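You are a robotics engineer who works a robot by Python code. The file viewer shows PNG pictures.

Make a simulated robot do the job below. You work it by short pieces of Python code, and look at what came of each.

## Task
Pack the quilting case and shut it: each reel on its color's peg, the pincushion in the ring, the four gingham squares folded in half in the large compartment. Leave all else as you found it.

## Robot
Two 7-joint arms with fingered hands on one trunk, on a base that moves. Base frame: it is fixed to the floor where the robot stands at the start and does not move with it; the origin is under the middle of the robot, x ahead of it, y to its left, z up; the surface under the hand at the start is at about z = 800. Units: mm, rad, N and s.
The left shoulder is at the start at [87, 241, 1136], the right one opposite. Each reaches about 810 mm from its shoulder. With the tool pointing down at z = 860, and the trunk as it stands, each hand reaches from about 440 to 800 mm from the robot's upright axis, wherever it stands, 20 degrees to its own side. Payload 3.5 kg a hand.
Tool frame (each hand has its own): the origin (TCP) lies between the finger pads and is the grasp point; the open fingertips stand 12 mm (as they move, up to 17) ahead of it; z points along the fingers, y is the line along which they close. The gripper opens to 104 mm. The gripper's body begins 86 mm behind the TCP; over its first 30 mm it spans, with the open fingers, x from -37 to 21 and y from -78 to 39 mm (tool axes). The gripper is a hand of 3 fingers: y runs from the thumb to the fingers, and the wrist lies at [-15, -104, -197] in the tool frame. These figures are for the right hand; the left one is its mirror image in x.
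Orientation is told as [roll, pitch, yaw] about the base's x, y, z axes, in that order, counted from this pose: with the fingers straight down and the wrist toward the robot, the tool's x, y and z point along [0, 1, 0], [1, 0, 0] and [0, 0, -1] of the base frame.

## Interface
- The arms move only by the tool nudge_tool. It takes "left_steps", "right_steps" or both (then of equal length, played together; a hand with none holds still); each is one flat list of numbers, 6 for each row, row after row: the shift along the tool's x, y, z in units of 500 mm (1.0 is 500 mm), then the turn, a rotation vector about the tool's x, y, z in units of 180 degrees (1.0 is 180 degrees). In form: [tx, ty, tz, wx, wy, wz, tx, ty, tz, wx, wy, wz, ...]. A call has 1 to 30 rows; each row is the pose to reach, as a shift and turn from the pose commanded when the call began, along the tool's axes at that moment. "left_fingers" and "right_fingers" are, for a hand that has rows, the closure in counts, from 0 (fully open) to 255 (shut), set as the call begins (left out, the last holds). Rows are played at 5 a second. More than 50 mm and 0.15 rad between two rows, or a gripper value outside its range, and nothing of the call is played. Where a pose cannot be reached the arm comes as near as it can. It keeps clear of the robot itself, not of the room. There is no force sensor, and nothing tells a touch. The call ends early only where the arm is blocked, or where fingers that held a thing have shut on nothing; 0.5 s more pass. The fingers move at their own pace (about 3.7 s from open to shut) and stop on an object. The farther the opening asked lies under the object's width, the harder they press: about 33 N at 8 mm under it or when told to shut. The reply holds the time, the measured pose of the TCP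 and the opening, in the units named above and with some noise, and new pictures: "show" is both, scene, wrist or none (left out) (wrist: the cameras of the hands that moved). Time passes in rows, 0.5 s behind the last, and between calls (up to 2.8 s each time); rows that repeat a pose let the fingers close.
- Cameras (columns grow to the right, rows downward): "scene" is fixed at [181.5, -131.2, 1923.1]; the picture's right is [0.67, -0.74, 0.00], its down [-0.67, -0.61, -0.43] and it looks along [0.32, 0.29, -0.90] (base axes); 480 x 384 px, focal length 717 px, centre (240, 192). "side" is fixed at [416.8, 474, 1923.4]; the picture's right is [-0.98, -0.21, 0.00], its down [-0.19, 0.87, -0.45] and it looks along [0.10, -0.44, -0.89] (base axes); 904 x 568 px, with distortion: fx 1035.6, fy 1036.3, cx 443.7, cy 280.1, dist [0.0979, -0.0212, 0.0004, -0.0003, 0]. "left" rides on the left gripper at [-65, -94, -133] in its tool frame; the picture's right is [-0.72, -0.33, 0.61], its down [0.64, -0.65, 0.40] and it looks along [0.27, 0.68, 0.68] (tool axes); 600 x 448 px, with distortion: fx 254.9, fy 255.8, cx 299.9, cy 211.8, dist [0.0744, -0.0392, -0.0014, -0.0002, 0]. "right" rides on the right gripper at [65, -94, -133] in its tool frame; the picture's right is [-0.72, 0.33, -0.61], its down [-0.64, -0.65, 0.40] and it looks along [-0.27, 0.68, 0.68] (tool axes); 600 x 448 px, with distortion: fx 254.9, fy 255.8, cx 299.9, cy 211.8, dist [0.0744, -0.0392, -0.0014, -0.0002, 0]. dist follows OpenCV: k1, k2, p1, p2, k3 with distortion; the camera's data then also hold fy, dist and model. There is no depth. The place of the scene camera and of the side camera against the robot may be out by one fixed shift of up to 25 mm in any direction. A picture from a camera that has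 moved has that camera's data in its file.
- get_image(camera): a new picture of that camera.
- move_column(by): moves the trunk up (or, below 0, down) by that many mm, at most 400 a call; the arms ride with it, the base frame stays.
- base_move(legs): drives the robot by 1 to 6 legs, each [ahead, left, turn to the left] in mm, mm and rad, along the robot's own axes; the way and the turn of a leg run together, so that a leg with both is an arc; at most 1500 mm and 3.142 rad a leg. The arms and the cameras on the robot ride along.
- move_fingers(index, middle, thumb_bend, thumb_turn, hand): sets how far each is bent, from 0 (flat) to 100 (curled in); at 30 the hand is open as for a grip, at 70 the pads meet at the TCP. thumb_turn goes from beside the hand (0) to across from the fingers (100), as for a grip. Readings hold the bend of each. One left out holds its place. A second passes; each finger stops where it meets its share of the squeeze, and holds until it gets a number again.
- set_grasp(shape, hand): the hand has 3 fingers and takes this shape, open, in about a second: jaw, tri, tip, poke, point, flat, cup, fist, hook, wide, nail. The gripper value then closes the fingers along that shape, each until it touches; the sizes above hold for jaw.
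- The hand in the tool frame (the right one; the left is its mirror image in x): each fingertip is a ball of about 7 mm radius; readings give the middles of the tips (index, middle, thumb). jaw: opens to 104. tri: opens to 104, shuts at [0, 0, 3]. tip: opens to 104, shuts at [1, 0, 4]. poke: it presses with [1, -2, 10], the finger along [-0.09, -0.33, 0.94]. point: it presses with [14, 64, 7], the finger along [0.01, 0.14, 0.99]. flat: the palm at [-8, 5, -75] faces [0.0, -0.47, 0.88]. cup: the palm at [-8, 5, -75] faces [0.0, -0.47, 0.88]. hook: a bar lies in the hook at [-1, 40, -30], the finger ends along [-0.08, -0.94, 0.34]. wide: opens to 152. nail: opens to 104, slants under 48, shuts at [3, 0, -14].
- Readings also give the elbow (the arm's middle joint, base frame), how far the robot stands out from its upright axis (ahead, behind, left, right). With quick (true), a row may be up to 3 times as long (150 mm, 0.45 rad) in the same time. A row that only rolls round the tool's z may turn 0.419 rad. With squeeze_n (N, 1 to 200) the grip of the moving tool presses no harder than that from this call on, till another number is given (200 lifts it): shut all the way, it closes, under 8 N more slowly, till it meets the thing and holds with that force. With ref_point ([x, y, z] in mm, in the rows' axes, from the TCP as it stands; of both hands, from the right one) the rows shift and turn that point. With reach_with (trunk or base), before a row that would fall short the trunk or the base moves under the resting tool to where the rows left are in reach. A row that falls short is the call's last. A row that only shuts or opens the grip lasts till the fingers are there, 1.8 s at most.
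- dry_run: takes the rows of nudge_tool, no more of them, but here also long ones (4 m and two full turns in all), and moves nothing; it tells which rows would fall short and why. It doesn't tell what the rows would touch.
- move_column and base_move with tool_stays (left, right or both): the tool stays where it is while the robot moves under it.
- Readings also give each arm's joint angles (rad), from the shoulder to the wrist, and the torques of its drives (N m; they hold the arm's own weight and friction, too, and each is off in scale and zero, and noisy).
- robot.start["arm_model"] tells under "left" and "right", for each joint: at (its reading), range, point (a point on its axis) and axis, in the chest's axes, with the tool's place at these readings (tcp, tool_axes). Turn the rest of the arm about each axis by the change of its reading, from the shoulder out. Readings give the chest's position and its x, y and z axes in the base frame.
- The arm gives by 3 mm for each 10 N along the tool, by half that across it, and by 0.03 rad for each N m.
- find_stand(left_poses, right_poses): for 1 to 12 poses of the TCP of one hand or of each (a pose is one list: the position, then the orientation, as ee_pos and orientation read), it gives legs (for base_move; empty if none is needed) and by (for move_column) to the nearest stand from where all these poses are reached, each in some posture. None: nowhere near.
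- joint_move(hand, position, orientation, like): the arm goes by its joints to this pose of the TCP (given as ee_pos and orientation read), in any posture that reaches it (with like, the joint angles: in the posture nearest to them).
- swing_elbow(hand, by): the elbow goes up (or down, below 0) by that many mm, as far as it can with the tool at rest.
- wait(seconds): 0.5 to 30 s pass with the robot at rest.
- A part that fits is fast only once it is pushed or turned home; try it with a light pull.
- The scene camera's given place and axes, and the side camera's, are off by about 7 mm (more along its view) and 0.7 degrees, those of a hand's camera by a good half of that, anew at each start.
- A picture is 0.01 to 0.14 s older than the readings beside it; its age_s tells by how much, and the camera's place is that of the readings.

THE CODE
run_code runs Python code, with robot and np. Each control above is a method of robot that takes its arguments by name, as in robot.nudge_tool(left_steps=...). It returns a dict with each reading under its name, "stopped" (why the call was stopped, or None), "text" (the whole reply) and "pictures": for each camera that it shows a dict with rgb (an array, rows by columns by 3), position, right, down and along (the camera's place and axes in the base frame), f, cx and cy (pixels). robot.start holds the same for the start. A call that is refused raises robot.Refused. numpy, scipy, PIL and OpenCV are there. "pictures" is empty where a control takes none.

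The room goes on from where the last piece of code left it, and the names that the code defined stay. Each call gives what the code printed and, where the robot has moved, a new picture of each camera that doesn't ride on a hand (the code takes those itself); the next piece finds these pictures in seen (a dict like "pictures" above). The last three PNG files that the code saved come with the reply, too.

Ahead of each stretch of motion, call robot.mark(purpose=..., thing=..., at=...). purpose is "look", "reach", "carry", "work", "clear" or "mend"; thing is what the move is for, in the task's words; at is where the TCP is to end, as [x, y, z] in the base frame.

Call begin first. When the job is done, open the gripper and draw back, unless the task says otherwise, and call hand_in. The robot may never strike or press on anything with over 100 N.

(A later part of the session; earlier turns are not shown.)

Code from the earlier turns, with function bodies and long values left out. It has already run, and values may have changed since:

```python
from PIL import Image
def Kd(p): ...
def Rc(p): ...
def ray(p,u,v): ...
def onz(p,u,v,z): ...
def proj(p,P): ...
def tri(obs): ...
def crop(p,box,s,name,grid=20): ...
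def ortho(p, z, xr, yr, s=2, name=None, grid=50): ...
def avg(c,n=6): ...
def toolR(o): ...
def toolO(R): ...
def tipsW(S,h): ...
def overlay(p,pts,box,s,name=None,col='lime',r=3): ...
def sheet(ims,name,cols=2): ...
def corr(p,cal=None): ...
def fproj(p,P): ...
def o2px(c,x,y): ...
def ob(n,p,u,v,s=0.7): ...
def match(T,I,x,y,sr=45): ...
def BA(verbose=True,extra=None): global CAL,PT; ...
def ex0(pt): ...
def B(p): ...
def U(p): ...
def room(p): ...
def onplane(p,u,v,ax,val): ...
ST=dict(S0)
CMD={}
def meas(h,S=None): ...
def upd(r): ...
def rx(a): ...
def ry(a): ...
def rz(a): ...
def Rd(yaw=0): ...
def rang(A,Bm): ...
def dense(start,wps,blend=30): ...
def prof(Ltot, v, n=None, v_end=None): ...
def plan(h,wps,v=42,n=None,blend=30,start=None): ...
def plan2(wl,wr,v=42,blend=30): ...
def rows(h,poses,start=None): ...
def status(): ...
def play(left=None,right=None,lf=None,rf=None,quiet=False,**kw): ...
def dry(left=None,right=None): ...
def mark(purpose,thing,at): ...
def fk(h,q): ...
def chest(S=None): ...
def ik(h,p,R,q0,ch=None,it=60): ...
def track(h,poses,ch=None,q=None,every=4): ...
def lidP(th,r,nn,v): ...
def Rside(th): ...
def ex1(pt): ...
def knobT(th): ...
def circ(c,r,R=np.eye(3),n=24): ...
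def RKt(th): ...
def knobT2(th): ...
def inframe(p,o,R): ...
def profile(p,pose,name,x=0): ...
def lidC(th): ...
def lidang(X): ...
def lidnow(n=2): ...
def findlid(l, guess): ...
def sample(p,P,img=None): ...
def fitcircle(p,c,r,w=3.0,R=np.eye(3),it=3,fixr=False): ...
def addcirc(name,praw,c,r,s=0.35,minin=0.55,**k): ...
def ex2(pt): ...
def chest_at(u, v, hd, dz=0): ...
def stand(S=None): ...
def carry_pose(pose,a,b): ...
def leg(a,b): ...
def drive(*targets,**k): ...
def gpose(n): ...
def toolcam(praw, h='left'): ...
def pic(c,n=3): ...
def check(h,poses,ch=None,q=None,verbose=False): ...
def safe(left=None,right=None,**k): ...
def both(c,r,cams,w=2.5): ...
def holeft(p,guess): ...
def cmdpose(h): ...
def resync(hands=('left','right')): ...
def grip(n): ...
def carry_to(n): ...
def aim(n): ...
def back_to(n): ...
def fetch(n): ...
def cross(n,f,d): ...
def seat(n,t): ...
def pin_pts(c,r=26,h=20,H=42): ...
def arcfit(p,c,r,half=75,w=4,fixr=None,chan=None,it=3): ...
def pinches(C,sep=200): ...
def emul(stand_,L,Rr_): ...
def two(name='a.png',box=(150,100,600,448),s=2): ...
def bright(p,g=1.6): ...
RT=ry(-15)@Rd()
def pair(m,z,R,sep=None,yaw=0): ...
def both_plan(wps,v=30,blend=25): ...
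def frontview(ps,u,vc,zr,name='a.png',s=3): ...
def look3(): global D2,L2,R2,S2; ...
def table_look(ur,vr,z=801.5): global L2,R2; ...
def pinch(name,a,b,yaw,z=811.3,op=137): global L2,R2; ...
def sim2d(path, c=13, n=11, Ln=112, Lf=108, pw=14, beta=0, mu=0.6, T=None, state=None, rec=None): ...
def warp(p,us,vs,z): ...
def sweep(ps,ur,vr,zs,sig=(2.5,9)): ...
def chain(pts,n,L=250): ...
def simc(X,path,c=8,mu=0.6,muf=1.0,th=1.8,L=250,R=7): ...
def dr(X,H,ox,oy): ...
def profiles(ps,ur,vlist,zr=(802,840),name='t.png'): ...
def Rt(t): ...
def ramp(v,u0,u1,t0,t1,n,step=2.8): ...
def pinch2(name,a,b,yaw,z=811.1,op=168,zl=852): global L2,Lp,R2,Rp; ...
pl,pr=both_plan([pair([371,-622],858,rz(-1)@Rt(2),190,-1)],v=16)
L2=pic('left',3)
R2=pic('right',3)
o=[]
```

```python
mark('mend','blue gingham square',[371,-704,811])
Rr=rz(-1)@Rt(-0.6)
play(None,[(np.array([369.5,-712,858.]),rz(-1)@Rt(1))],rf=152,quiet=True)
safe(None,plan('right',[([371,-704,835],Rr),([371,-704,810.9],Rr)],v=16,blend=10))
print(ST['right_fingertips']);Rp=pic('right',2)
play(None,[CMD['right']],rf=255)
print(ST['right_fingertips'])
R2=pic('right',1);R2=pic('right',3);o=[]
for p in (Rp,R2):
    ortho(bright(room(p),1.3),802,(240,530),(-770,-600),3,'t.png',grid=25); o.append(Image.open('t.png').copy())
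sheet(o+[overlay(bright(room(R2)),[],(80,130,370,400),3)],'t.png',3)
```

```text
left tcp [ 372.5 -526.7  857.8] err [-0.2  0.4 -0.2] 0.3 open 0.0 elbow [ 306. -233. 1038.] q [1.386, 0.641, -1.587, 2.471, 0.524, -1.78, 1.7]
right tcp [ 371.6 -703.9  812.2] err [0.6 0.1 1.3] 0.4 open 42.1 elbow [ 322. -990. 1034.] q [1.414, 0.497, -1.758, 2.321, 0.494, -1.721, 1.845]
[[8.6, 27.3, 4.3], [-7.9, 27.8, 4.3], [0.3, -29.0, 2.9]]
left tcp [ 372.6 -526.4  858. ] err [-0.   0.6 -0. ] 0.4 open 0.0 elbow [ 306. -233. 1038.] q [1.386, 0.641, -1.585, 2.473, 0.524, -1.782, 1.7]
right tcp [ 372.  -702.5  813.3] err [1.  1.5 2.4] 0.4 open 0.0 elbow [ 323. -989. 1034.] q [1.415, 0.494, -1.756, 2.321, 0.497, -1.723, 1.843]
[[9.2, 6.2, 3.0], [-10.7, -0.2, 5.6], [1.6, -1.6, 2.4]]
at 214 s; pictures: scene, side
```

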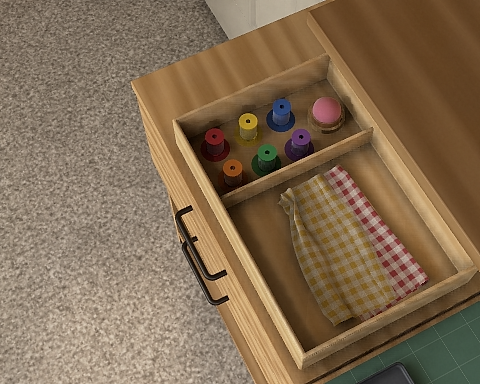

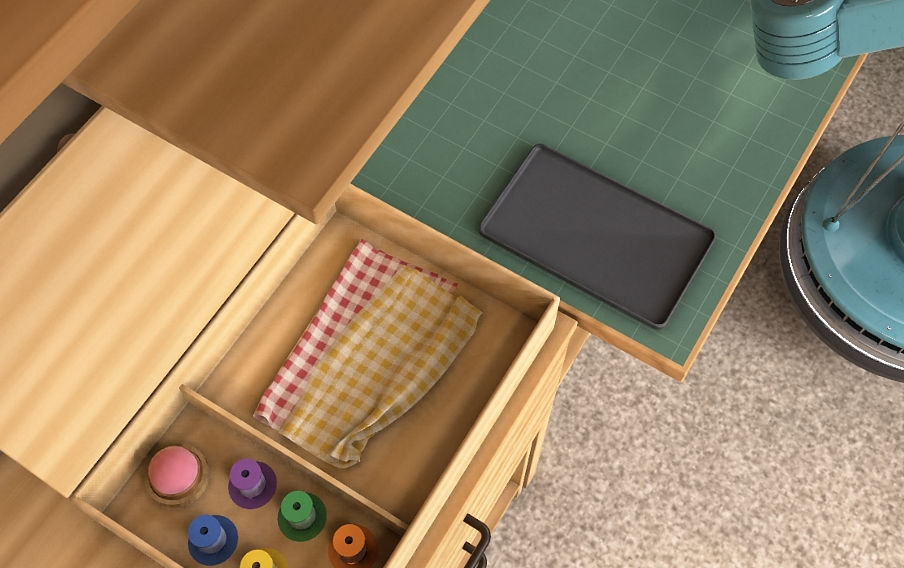

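View /tmp/t.png

```text
The path /tmp/t.png does not exist. Please provide a valid path.
```

```python
R2=pic('right',3);o=[]
for p in (Rp,R2):
    ortho(bright(room(p),1.3),802,(240,530),(-770,-600),3,'t.png',grid=25); o.append(Image.open('t.png').copy())
sheet(o+[overlay(bright(room(R2)),[],(80,130,370,400),3)],'a.png',3)
```

```text
at 214 s; pictures: t.png
```

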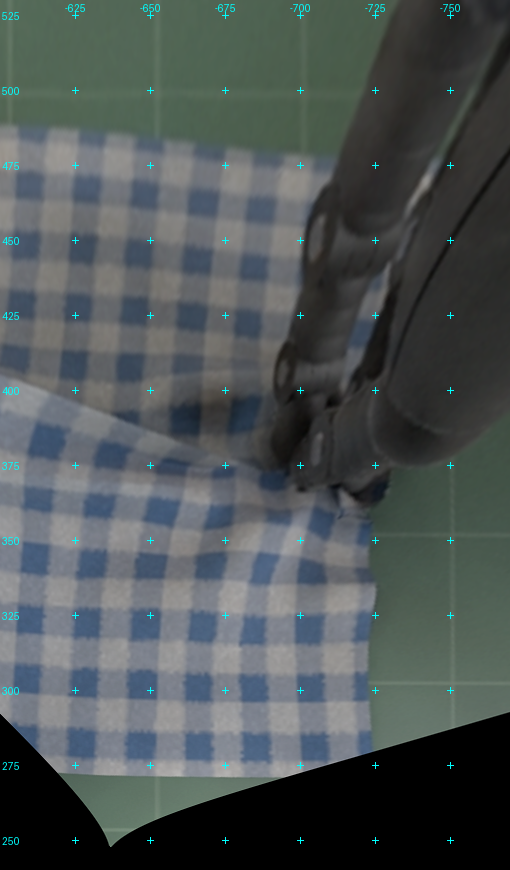

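```python
SEP=184.
mark('carry','blue gingham square',[500,-530,1042])
pl,pr=plan2([([378,-526,905],rz(-1)@Rt(4)),([420,-527,980],Rt(10)),([496,-530,1042],RT)],[([378,-706,885],rz(-1)@Rt(4)),([420,-711,980],Rt(10)),([496,-714,1042],RT)],v=22,blend=40)
safe(pl,pr,lf=255,rf=255)
L2=pic('left',3);R2=pic('right',3)
sheet([overlay(bright(room(L2),1.3),[],(150,0,600,448),2),overlay(bright(room(R2),1.3),[],(0,0,450,448),2)],'a.png')
```

```text
left tcp [ 495.9 -528.9 1042.3] err [-0.1  1.1  0.3] 0.5 open 0.0 elbow [ 328. -240. 1150.] q [1.799, 0.613, -1.337, 2.199, 0.836, -1.714, 1.445]
right tcp [ 496.5 -713.6 1042.4] err [0.5 0.4 0.4] 0.2 open 1.1 elbow [  332. -1005.  1168.] q [1.876, 0.552, -1.424, 2.162, 0.853, -1.689, 1.513]
at 218 s; pictures: scene, side, a.png
```

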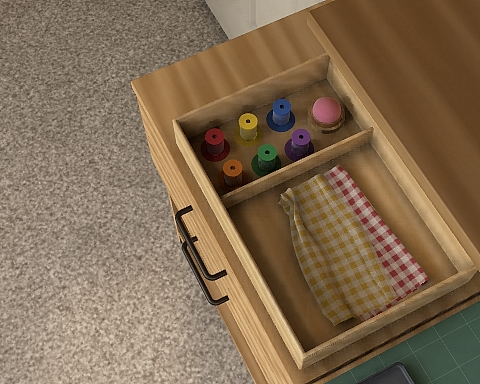

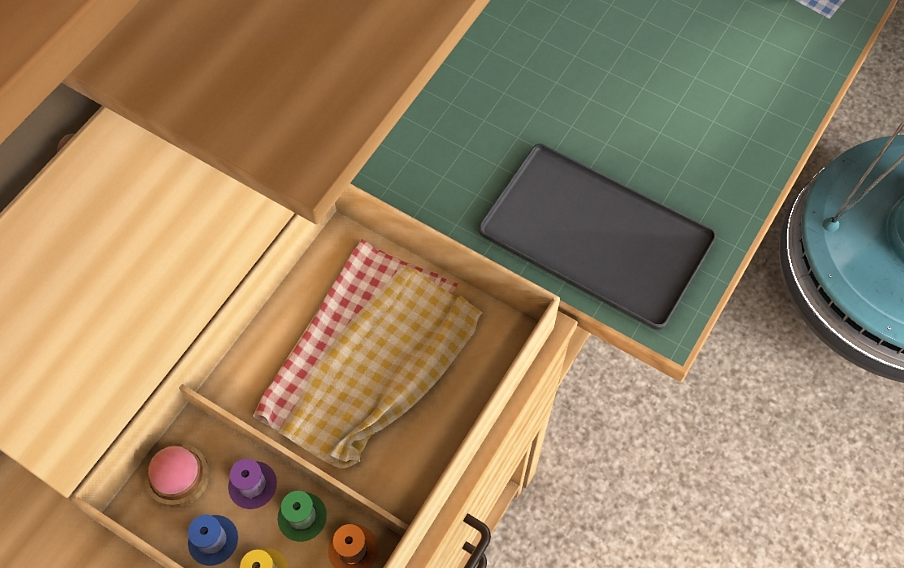

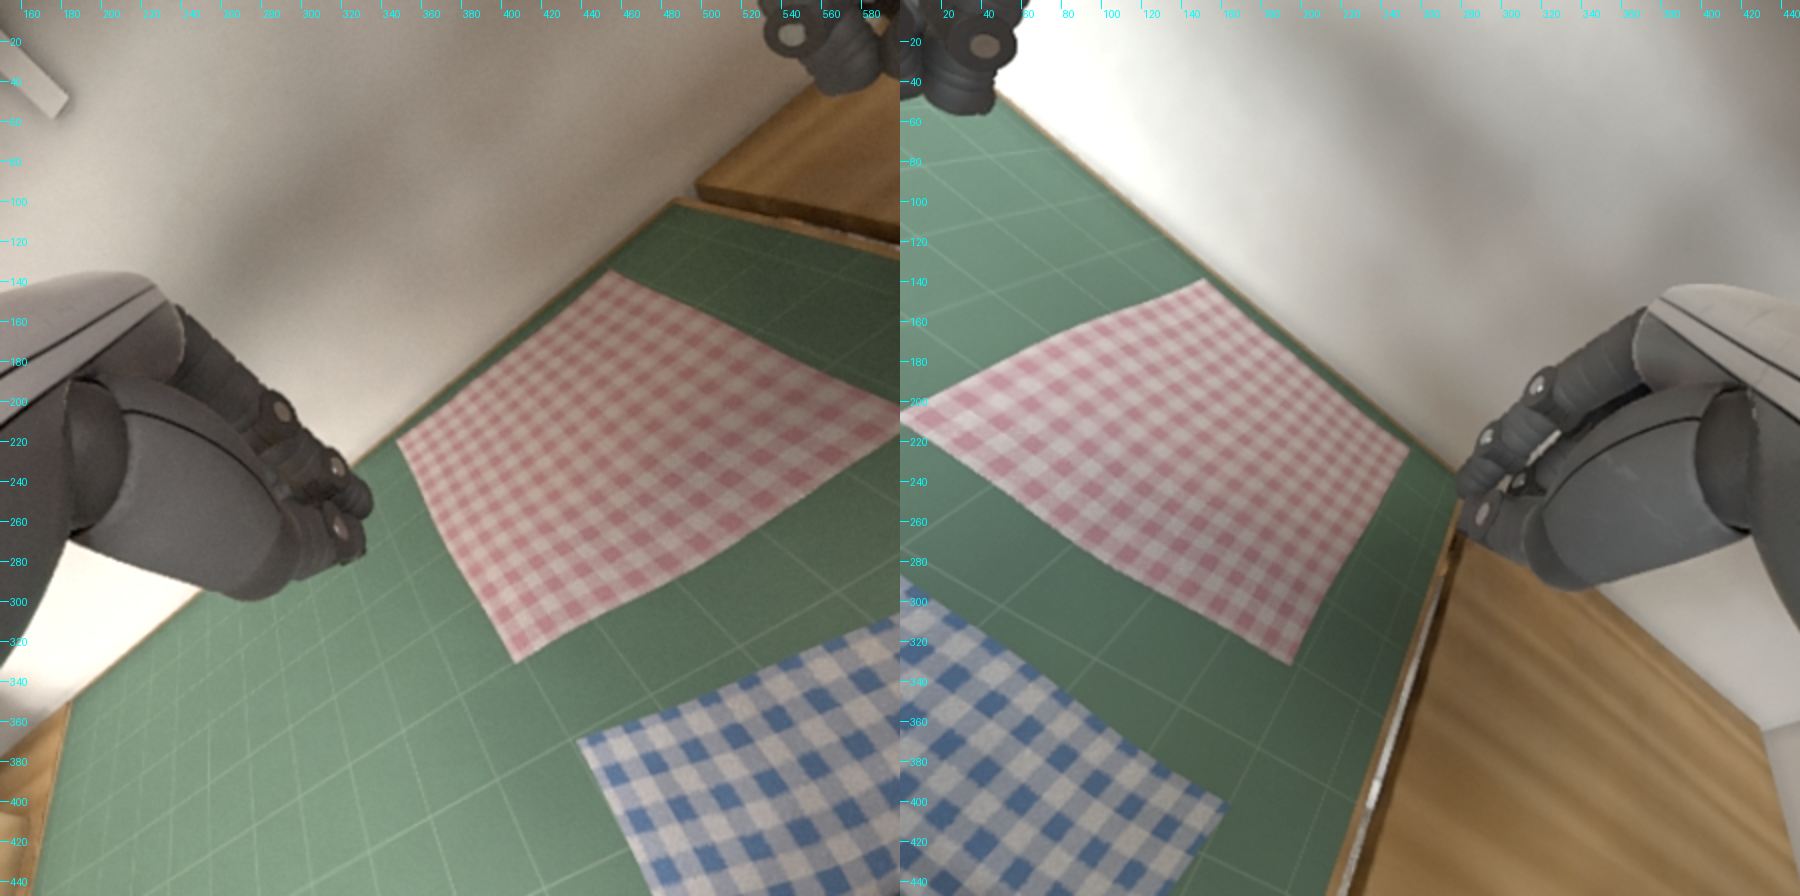

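```python
print(ST['left_fingertips'],ST['right_fingertips'])
print({k:ST[k] for k in ST if 'bend' in k or 'finger' in k})
D2=pic('side',3);o=[]
for p in (L2,R2,D2):
    ortho(bright(room(p),1.3),802,(230,560),(-770,-460),2,'t.png',grid=25); o.append(Image.open('t.png').copy())
sheet(o,'t.png',3)
print(ST['text'])
```

```text
[[-8.3, 1.2, 3.0], [9.3, 1.1, 3.3], [0.0, -7.4, 3.4]] [[9.1, 9.3, 3.9], [-9.9, -0.1, 2.1], [1.7, -1.5, 0.8]]
{'left_bend': [70.0, 72.0, 70.0, 100.0], 'left_fingertips': [[-8.3, 1.2, 3.0], [9.3, 1.1, 3.3], [0.0, -7.4, 3.4]], 'right_bend': [69.0, 72.0, 73.0, 100.0], 'right_fingertips': [[9.1, 9.3, 3.9], [-9.9, -0.1, 2.1], [1.7, -1.5, 0.8]]}
time: 0.0
left_ee_pos: [488.4, 288.7, 1104.7]
left_orientation: [0.0, 0.002, 0.0]
left_opening: 103.7
left_shape: jaw
left_bend: [30.0, 30.0, 30.0, 97.0]
left_fingertips: [[-6.0, 58.2, 2.9], [11.2, 59.2, 4.2], [0.0, -58.9, 2.6]]
left_joint angles: [1.82, 1.107, -1.03, 2.068, 1.354, -1.696, 0.88]
left_joint torques: [9.32, 0.21, 5.24, -1.01, -0.43, 0.47, 0.11]
left_elbow: [243.0, 499.0, 1160.0]
right_ee_pos: [550.5, -115.4, 975.1]
right_orientation: [0.0, 0.0, 0.0]
right_opening: 103.7
right_shape: jaw
right_bend: [30.0, 30.0, 30.0, 97.0]
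right_fingertips: [[6.1, 58.3, 2.8], [-11.0, 59.0, 4.5], [-0.4, -59.2, 1.3]]
right_joint angles: [1.503, 0.553, -1.134, 1.932, 0.838, -1.703, 1.155]
right_joint torques: [13.11, -0.22, 5.43, 0.74, -0.54, 0.19, -0.08]
right_elbow: [352.0, -377.0, 1079.0]
trunk travel left (down, up): [-233.0, 521.0]
robot x, y, heading: [-0.6, -3.2, -0.002]
stands out: [630.0, 240.0, 570.0, 450.0]
chest position: [67.3, -0.0, 1139.5]
chest axes: [[0.9824, 0.0, -0.1869], [0.0, 1.0, 0.0], [0.1869, 0.0, 0.9824]]
at 218 s; pictures: t.png
```

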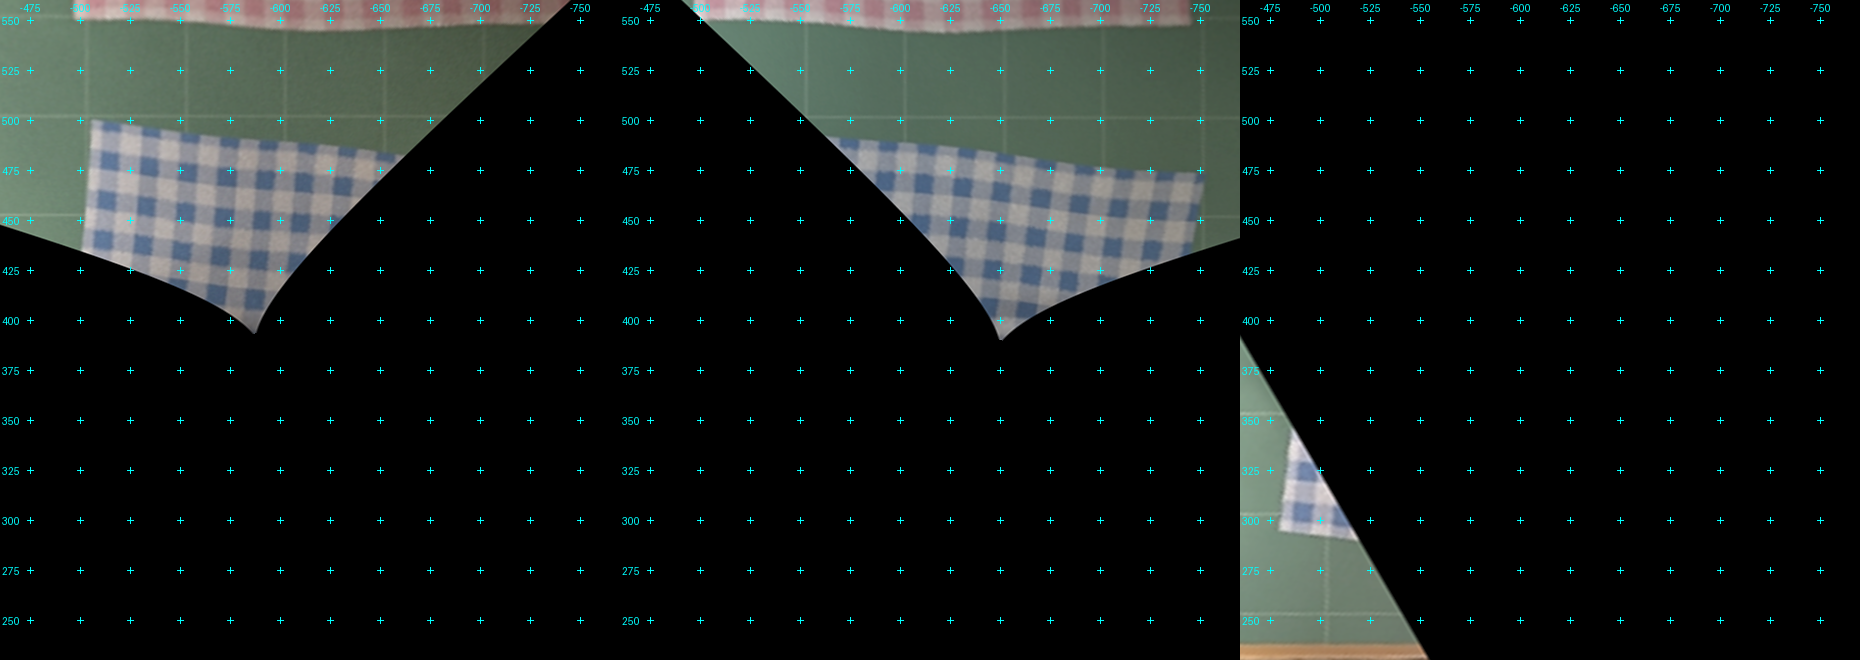

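```python
mark('mend','blue gingham square',[365,-522,900])
pl,pr=plan2([([365,-522,900],rz(-4)@Rt(0))],[([352,-712,900],rz(-4)@Rt(0))],v=32)
safe(pl,pr,lf=140,rf=140)
L2=pic('left',4);R2=pic('right',4)
sheet([overlay(bright(room(L2),1.3),[],(150,0,600,448),2),overlay(bright(room(R2),1.3),[],(0,0,450,448),2)],'a.png')
o=[]
for p in (L2,R2):
    ortho(bright(room(p),1.3),802,(240,530),(-770,-470),3,'t.png',grid=25); o.append(Image.open('t.png').copy())
sheet(o,'t.png')
```

```text
left hand would fall short: row 8, 9 (row 8: joint 4 at its end (1 is at the shoulder); short by 10.0 mm and 0.017 rad; the last pose is in reach with the trunk moved by 50.0 mm; with reach_with the robot looks for a place from which the rows are in reach)
left fingertips at the last pose, as now bent (base frame): [[163.0, -623.0, 897.0], [170.0, -607.0, 897.0], [159.0, -612.0, 897.0]]
right fingertips at the last pose, as now bent (base frame): [[101.0, -785.0, 896.0], [85.0, -798.0, 898.0], [89.0, -787.0, 899.0]]
Traceback (most recent call last):
  File "code94", line 4, in <module>
    safe(pl,pr,lf=140,rf=140)
    ~~~~^^^^^^^^^^^^^^^^^^^^^
  File "code28", line 16, in safe
    if 'every row is in reach' not in t: print(t); raise RuntimeError('not in reach; nothing moved')
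                                                   ^^^^^^^^^^^^^^^^^^^^^^^^^^^^^^^^^^^^^^^^^^^^^^^^^
RuntimeError: not in reach; nothing moved
at 218 s; pictures: scene, side
```

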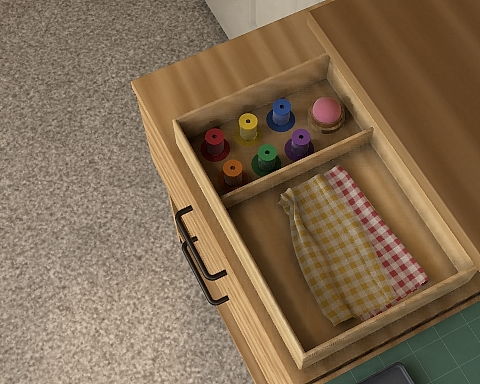

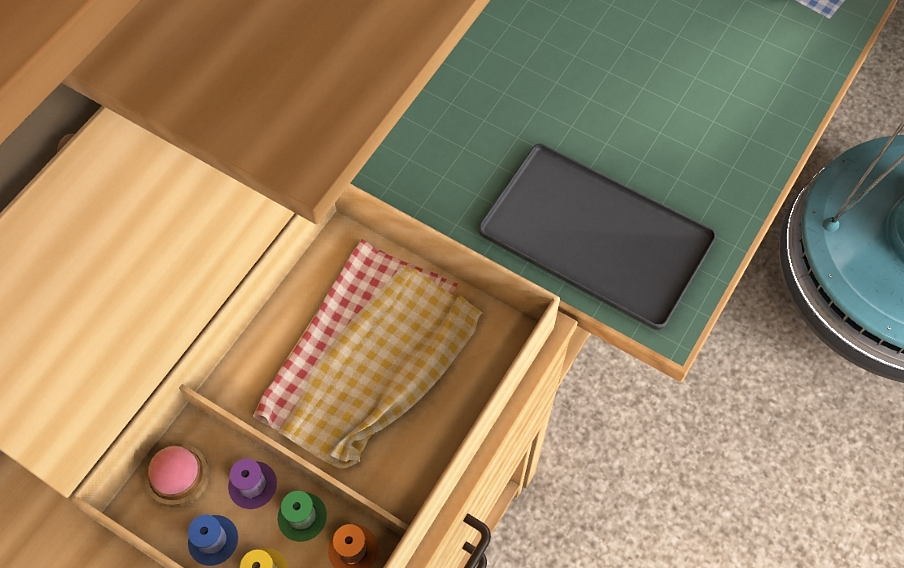

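```python
mark('mend','blue gingham square',[388,-522,885])
pl,pr=plan2([([388,-522,885],rz(-5)@Rt(0))],[([372,-712,885],rz(-5)@Rt(0))],v=32)
safe(pl,pr,lf=140,rf=140)
L2=pic('left',4);R2=pic('right',4)
sheet([overlay(bright(room(L2),1.3),[],(150,0,600,448),2),overlay(bright(room(R2),1.3),[],(0,0,450,448),2)],'a.png')
o=[]
for p in (L2,R2):
    ortho(bright(room(p),1.3),802,(240,530),(-770,-470),3,'t.png',grid=25); o.append(Image.open('t.png').copy())
sheet(o,'t.png')
```

```text
left tcp [ 388.2 -521.   885.2] err [0.2 1.  0.2] 0.1 open 46.4 elbow [ 306. -218. 1070.] q [1.499, 0.698, -1.536, 2.452, 0.693, -1.679, 1.602]
right tcp [ 372.4 -711.3  885.2] err [0.4 0.7 0.2] 0.1 open 46.8 elbow [ 339. -987. 1096.] q [1.641, 0.487, -1.681, 2.417, 0.784, -1.812, 1.96]
at 220 s; pictures: scene, side, a.png, t.png
```

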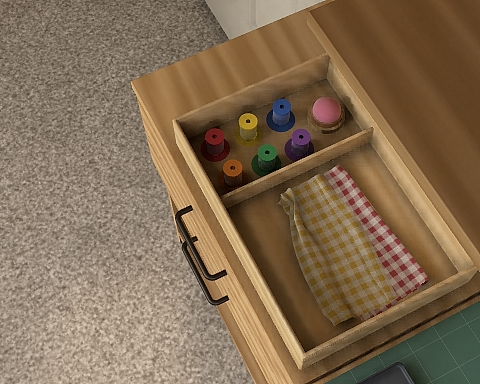

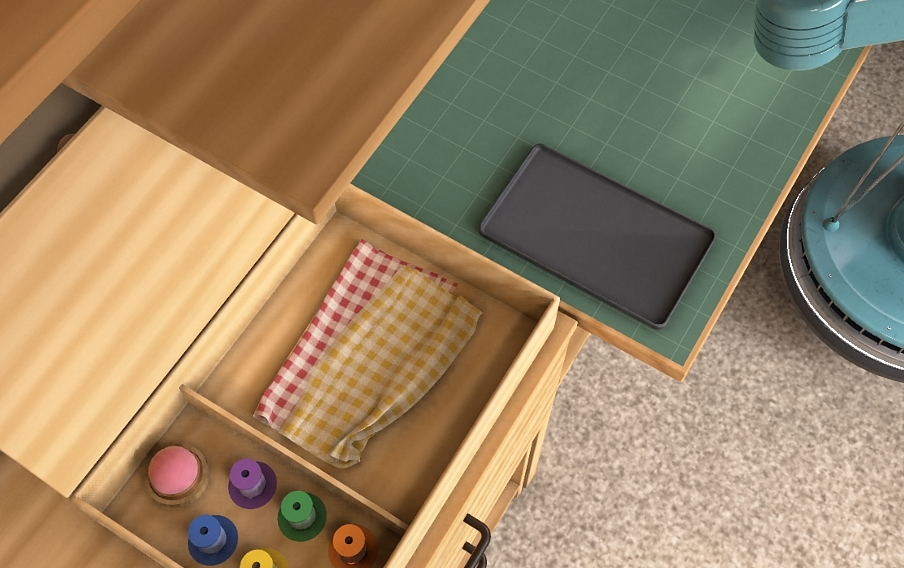

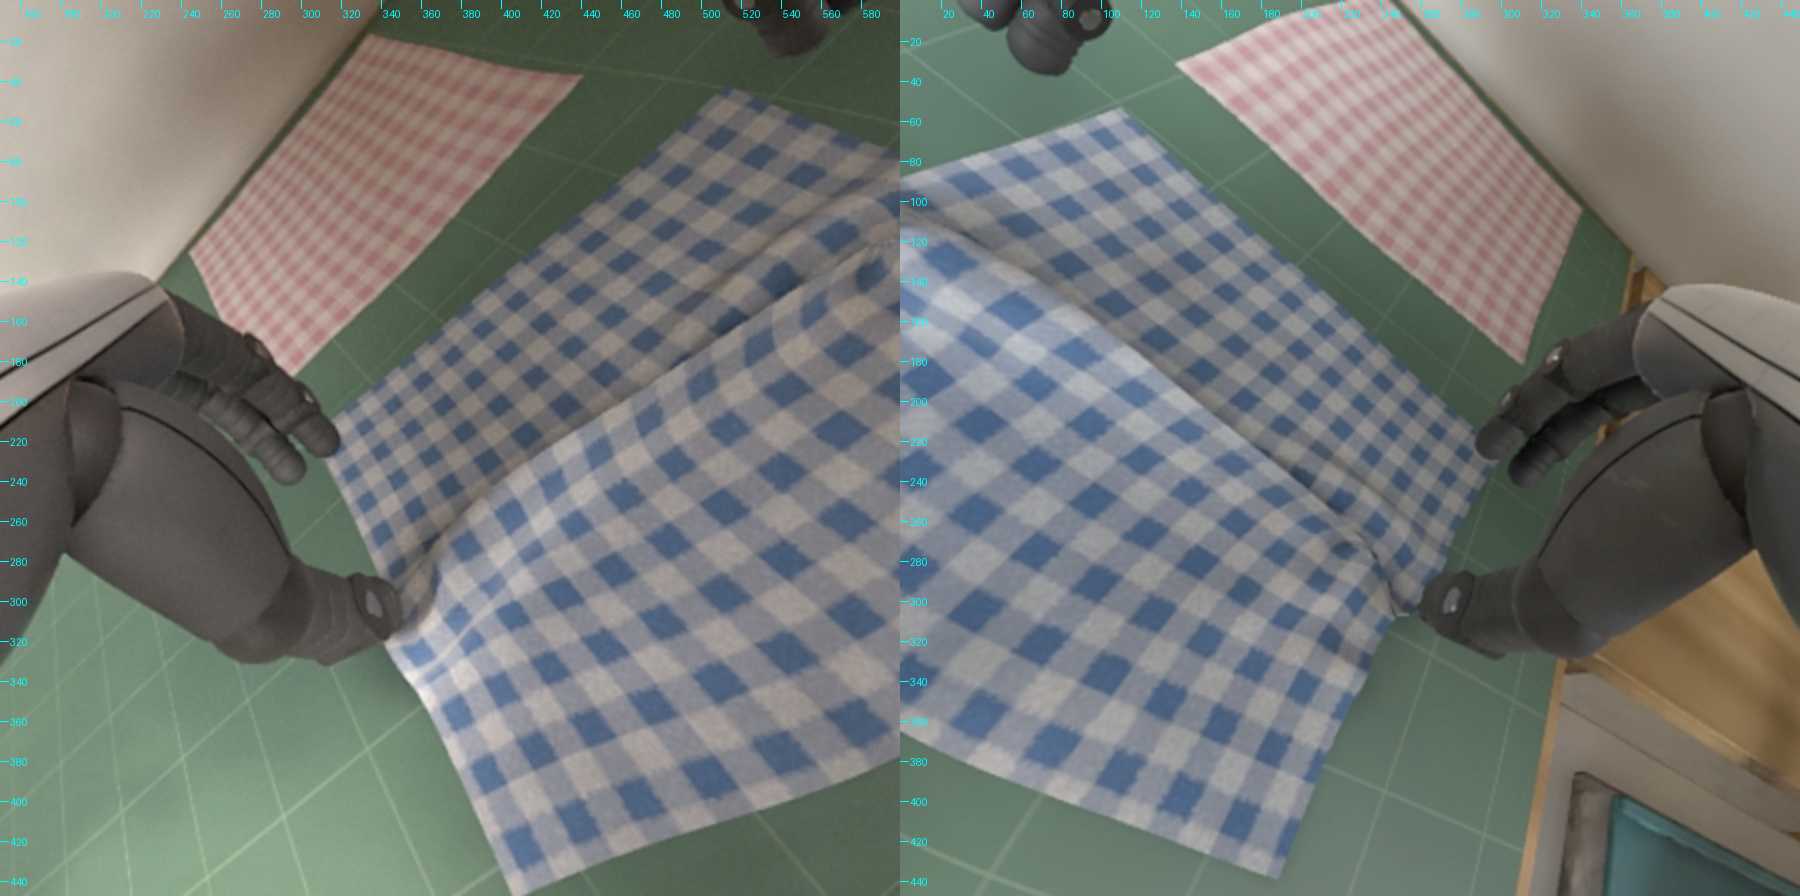

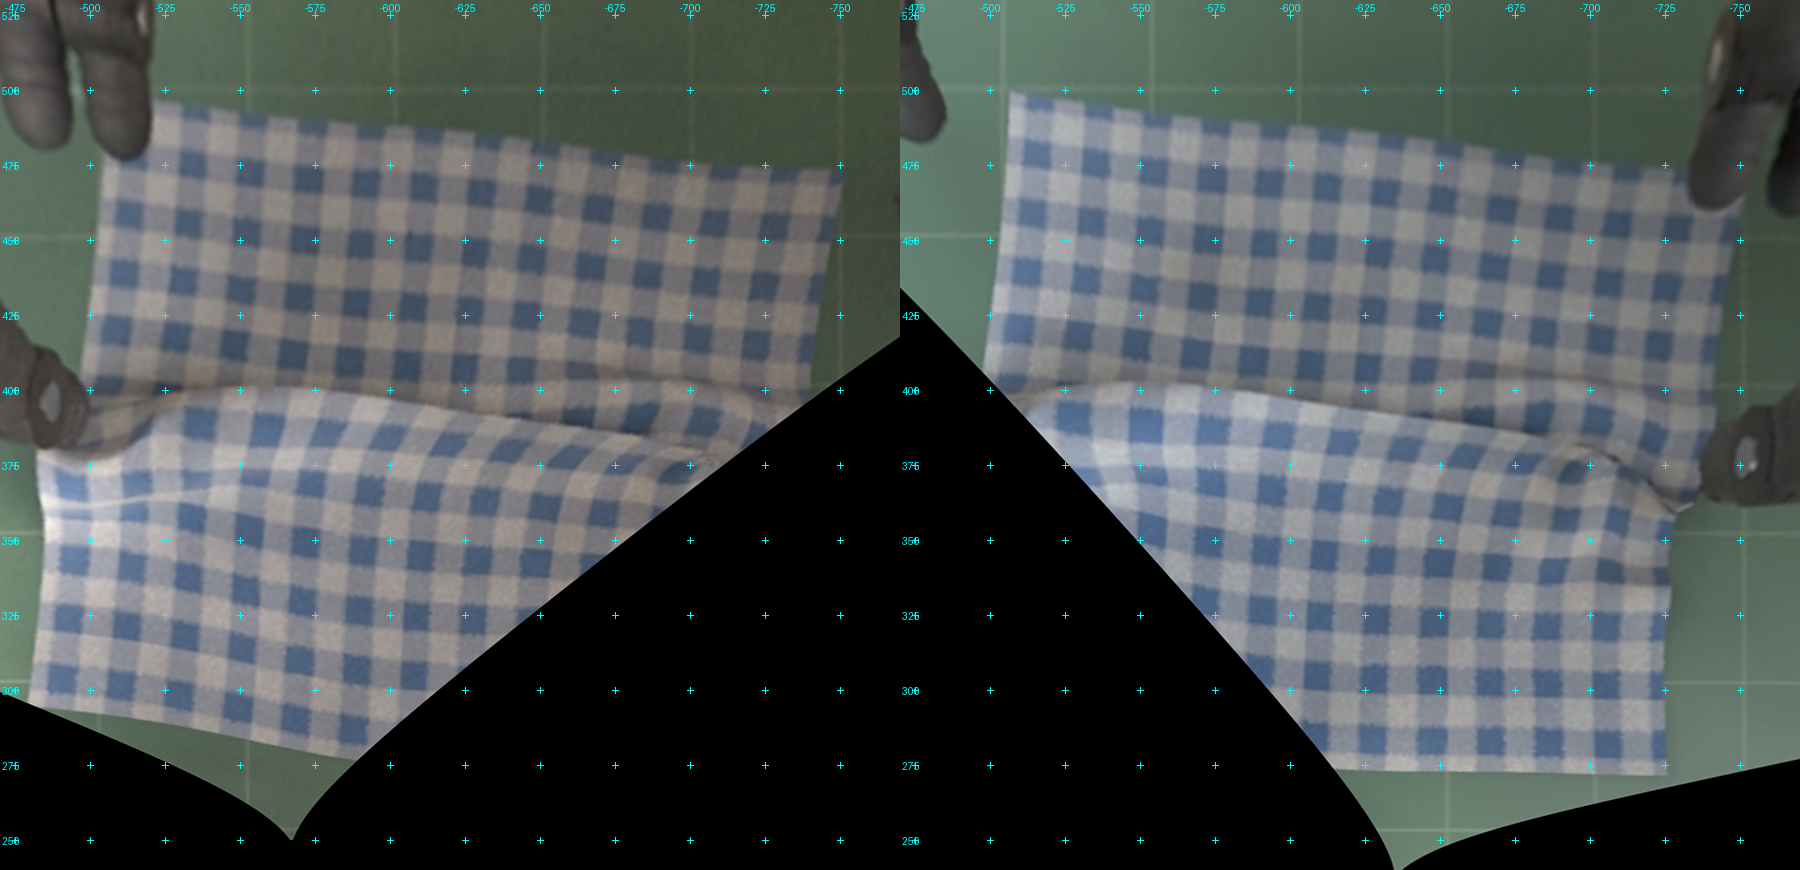

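```python
profiles([room(L2),room(R2)],(290,460),(-535,-550,-575,-610,-645,-670,-690,-705),zr=(796,840),name='a.png')
o=[]
for p,vr in ((L2,(-600,-475)),(R2,(-755,-630))):
    ortho(bright(room(p),1.4),808,(320,450),vr,7,'t.png',grid=25); o.append(Image.open('t.png').copy())
sheet(o,'t.png')
```

```text
at 220 s; pictures: a.png, t.png
```

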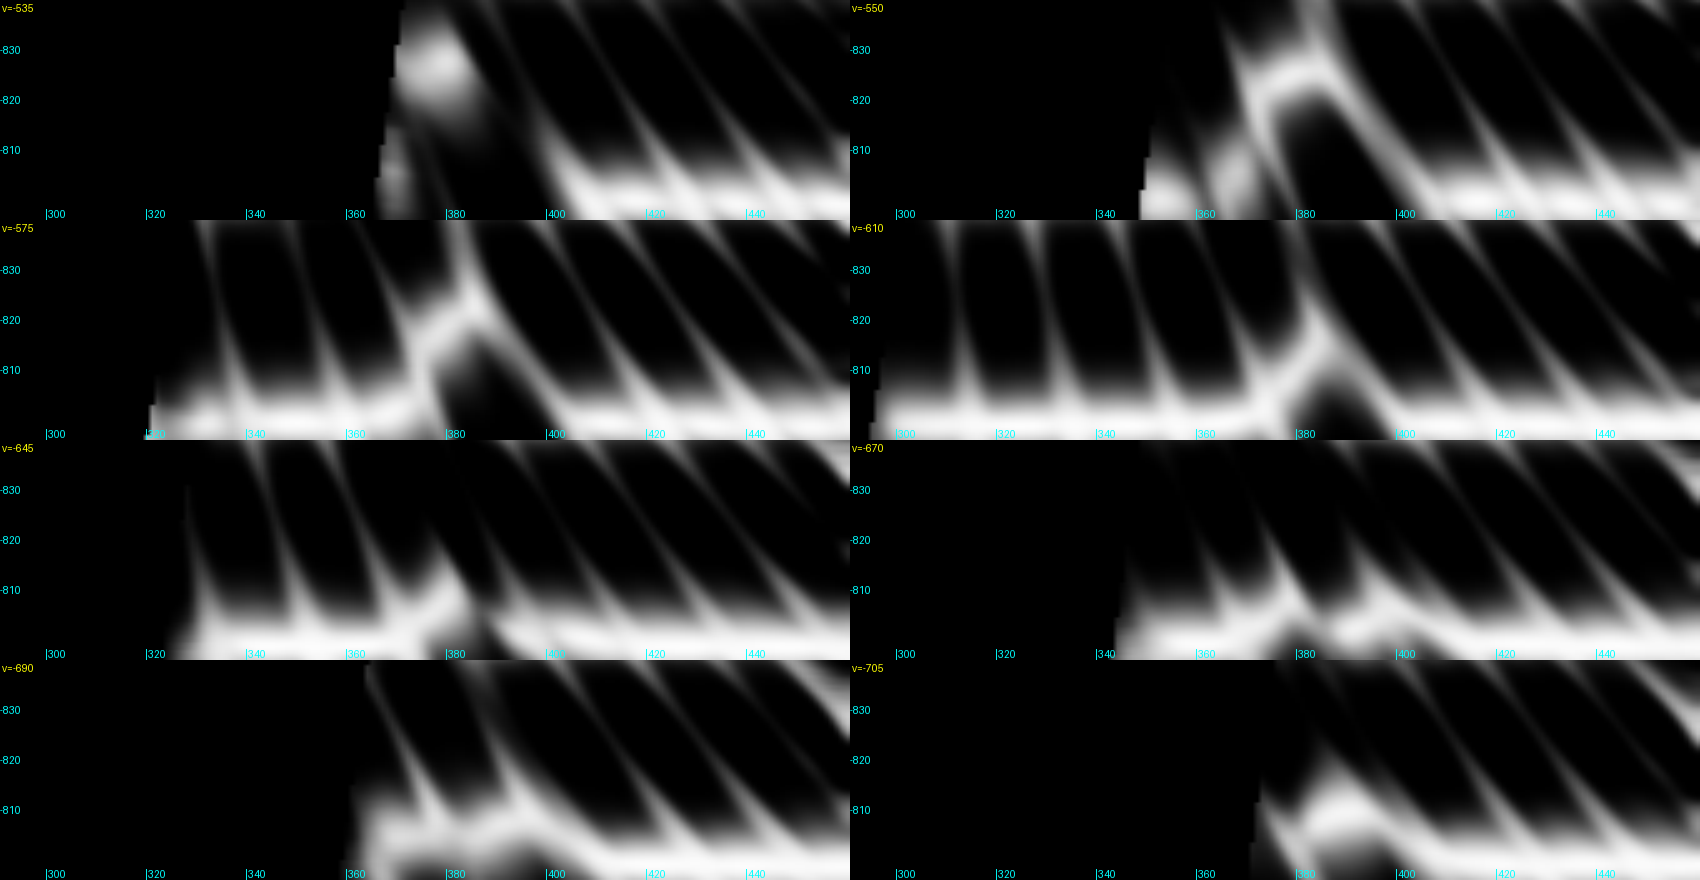

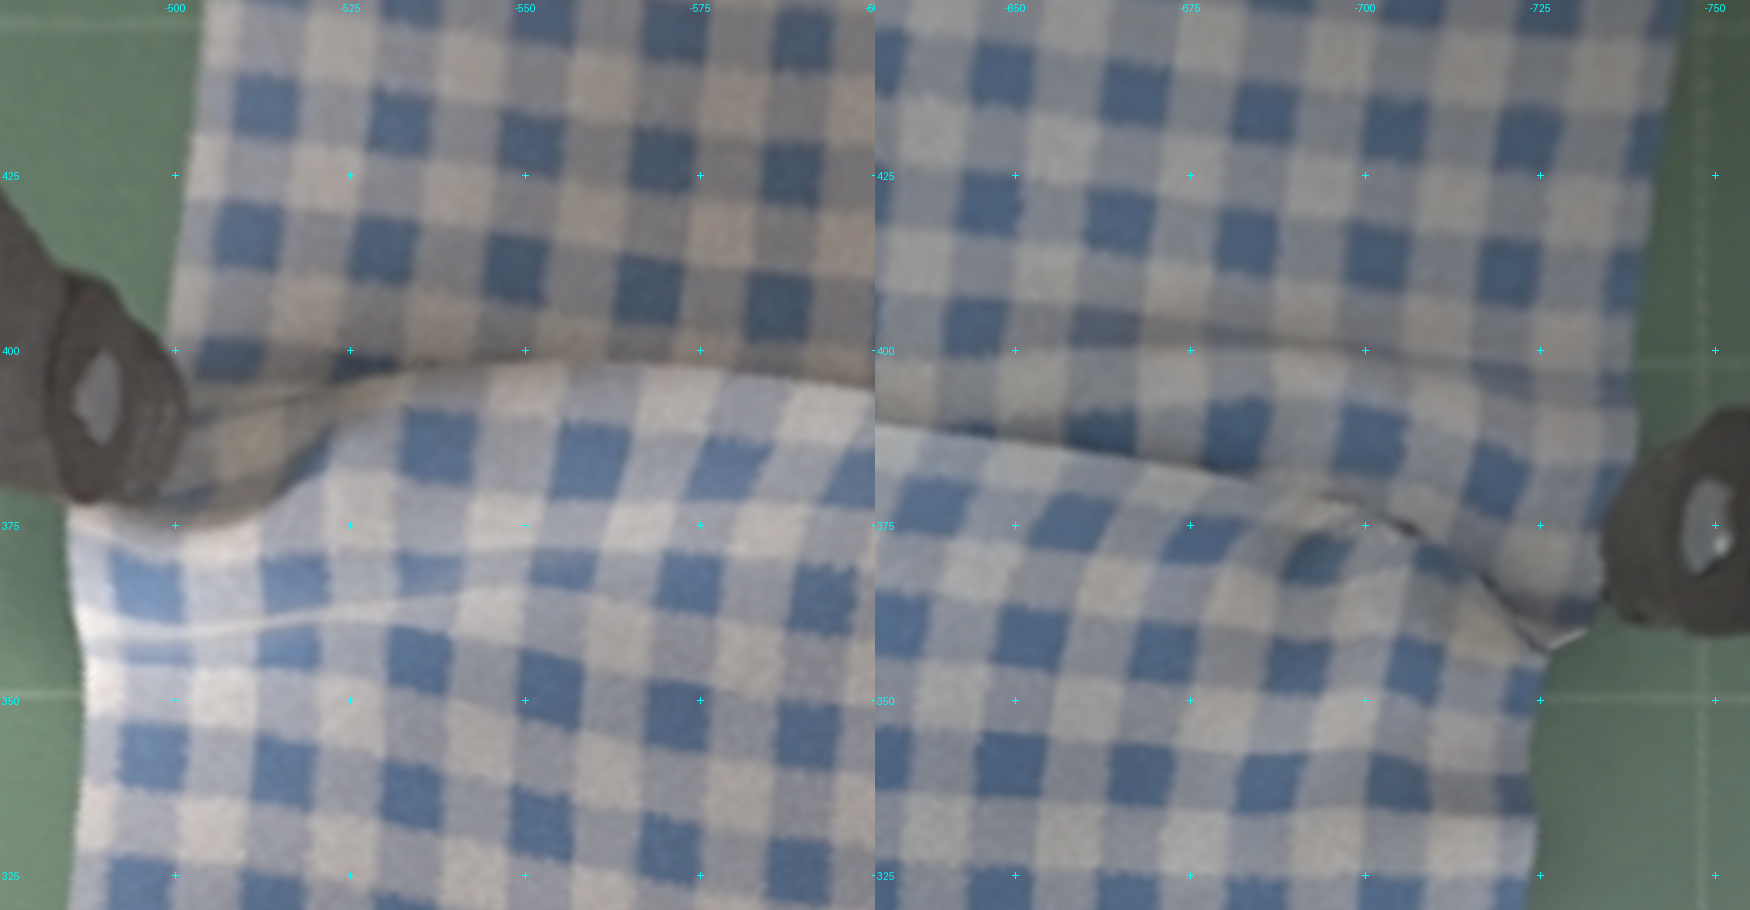

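```python
mark('mend','blue gingham square',[378,-524,815])
safe(plan('left',[([379,-524,845],Rd(0)),([378,-524,814.5],Rd(0))],v=24,blend=10),None,lf=150,quiet=True)
play([CMD['left']],None,lf=255,squeeze_n=12)
print(ST['left_fingertips'])
safe(plan('left',[([381,-523,868],Rt(2))],v=16),None)
print(ST['left_fingertips'])
L2=pic('left',4);R2=pic('right',4)
sheet([overlay(bright(room(L2),1.3),[],(150,0,600,448),2),overlay(bright(room(R2),1.3),[],(0,0,450,448),2)],'a.png')
profiles([room(L2),room(R2)],(290,460),(-575,-610,-645,-670,-690,-705),zr=(796,860),name='t.png')
```

```text
left tcp [ 378.1 -523.6  814.8] err [0.1 0.4 0.3] 0.0 open 0.0 elbow [ 299. -230. 1028.] q [1.347, 0.649, -1.686, 2.379, 0.443, -1.674, 1.723]
right tcp [ 372.6 -711.4  885.3] err [0.6 0.6 0.3] 0.2 open 46.8 elbow [ 339. -987. 1097.] q [1.639, 0.489, -1.682, 2.414, 0.782, -1.81, 1.958]
[[-8.1, -0.1, 2.6], [7.5, 0.9, 5.1], [-0.1, -11.5, 4.3]]
left tcp [ 380.7 -522.4  868.5] err [-0.3  0.6  0.5] 0.1 open 0.0 elbow [ 310. -230. 1053.] q [1.45, 0.651, -1.592, 2.47, 0.579, -1.772, 1.723]
right tcp [ 372.5 -711.4  885.3] err [0.5 0.6 0.3] 0.2 open 46.8 elbow [ 339. -987. 1096.] q [1.642, 0.487, -1.679, 2.417, 0.787, -1.812, 1.958]
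[[-8.9, 0.1, 4.2], [10.8, -0.1, 4.7], [-0.1, -9.9, 3.7]]
at 226 s; pictures: scene, side, a.png, t.png
```

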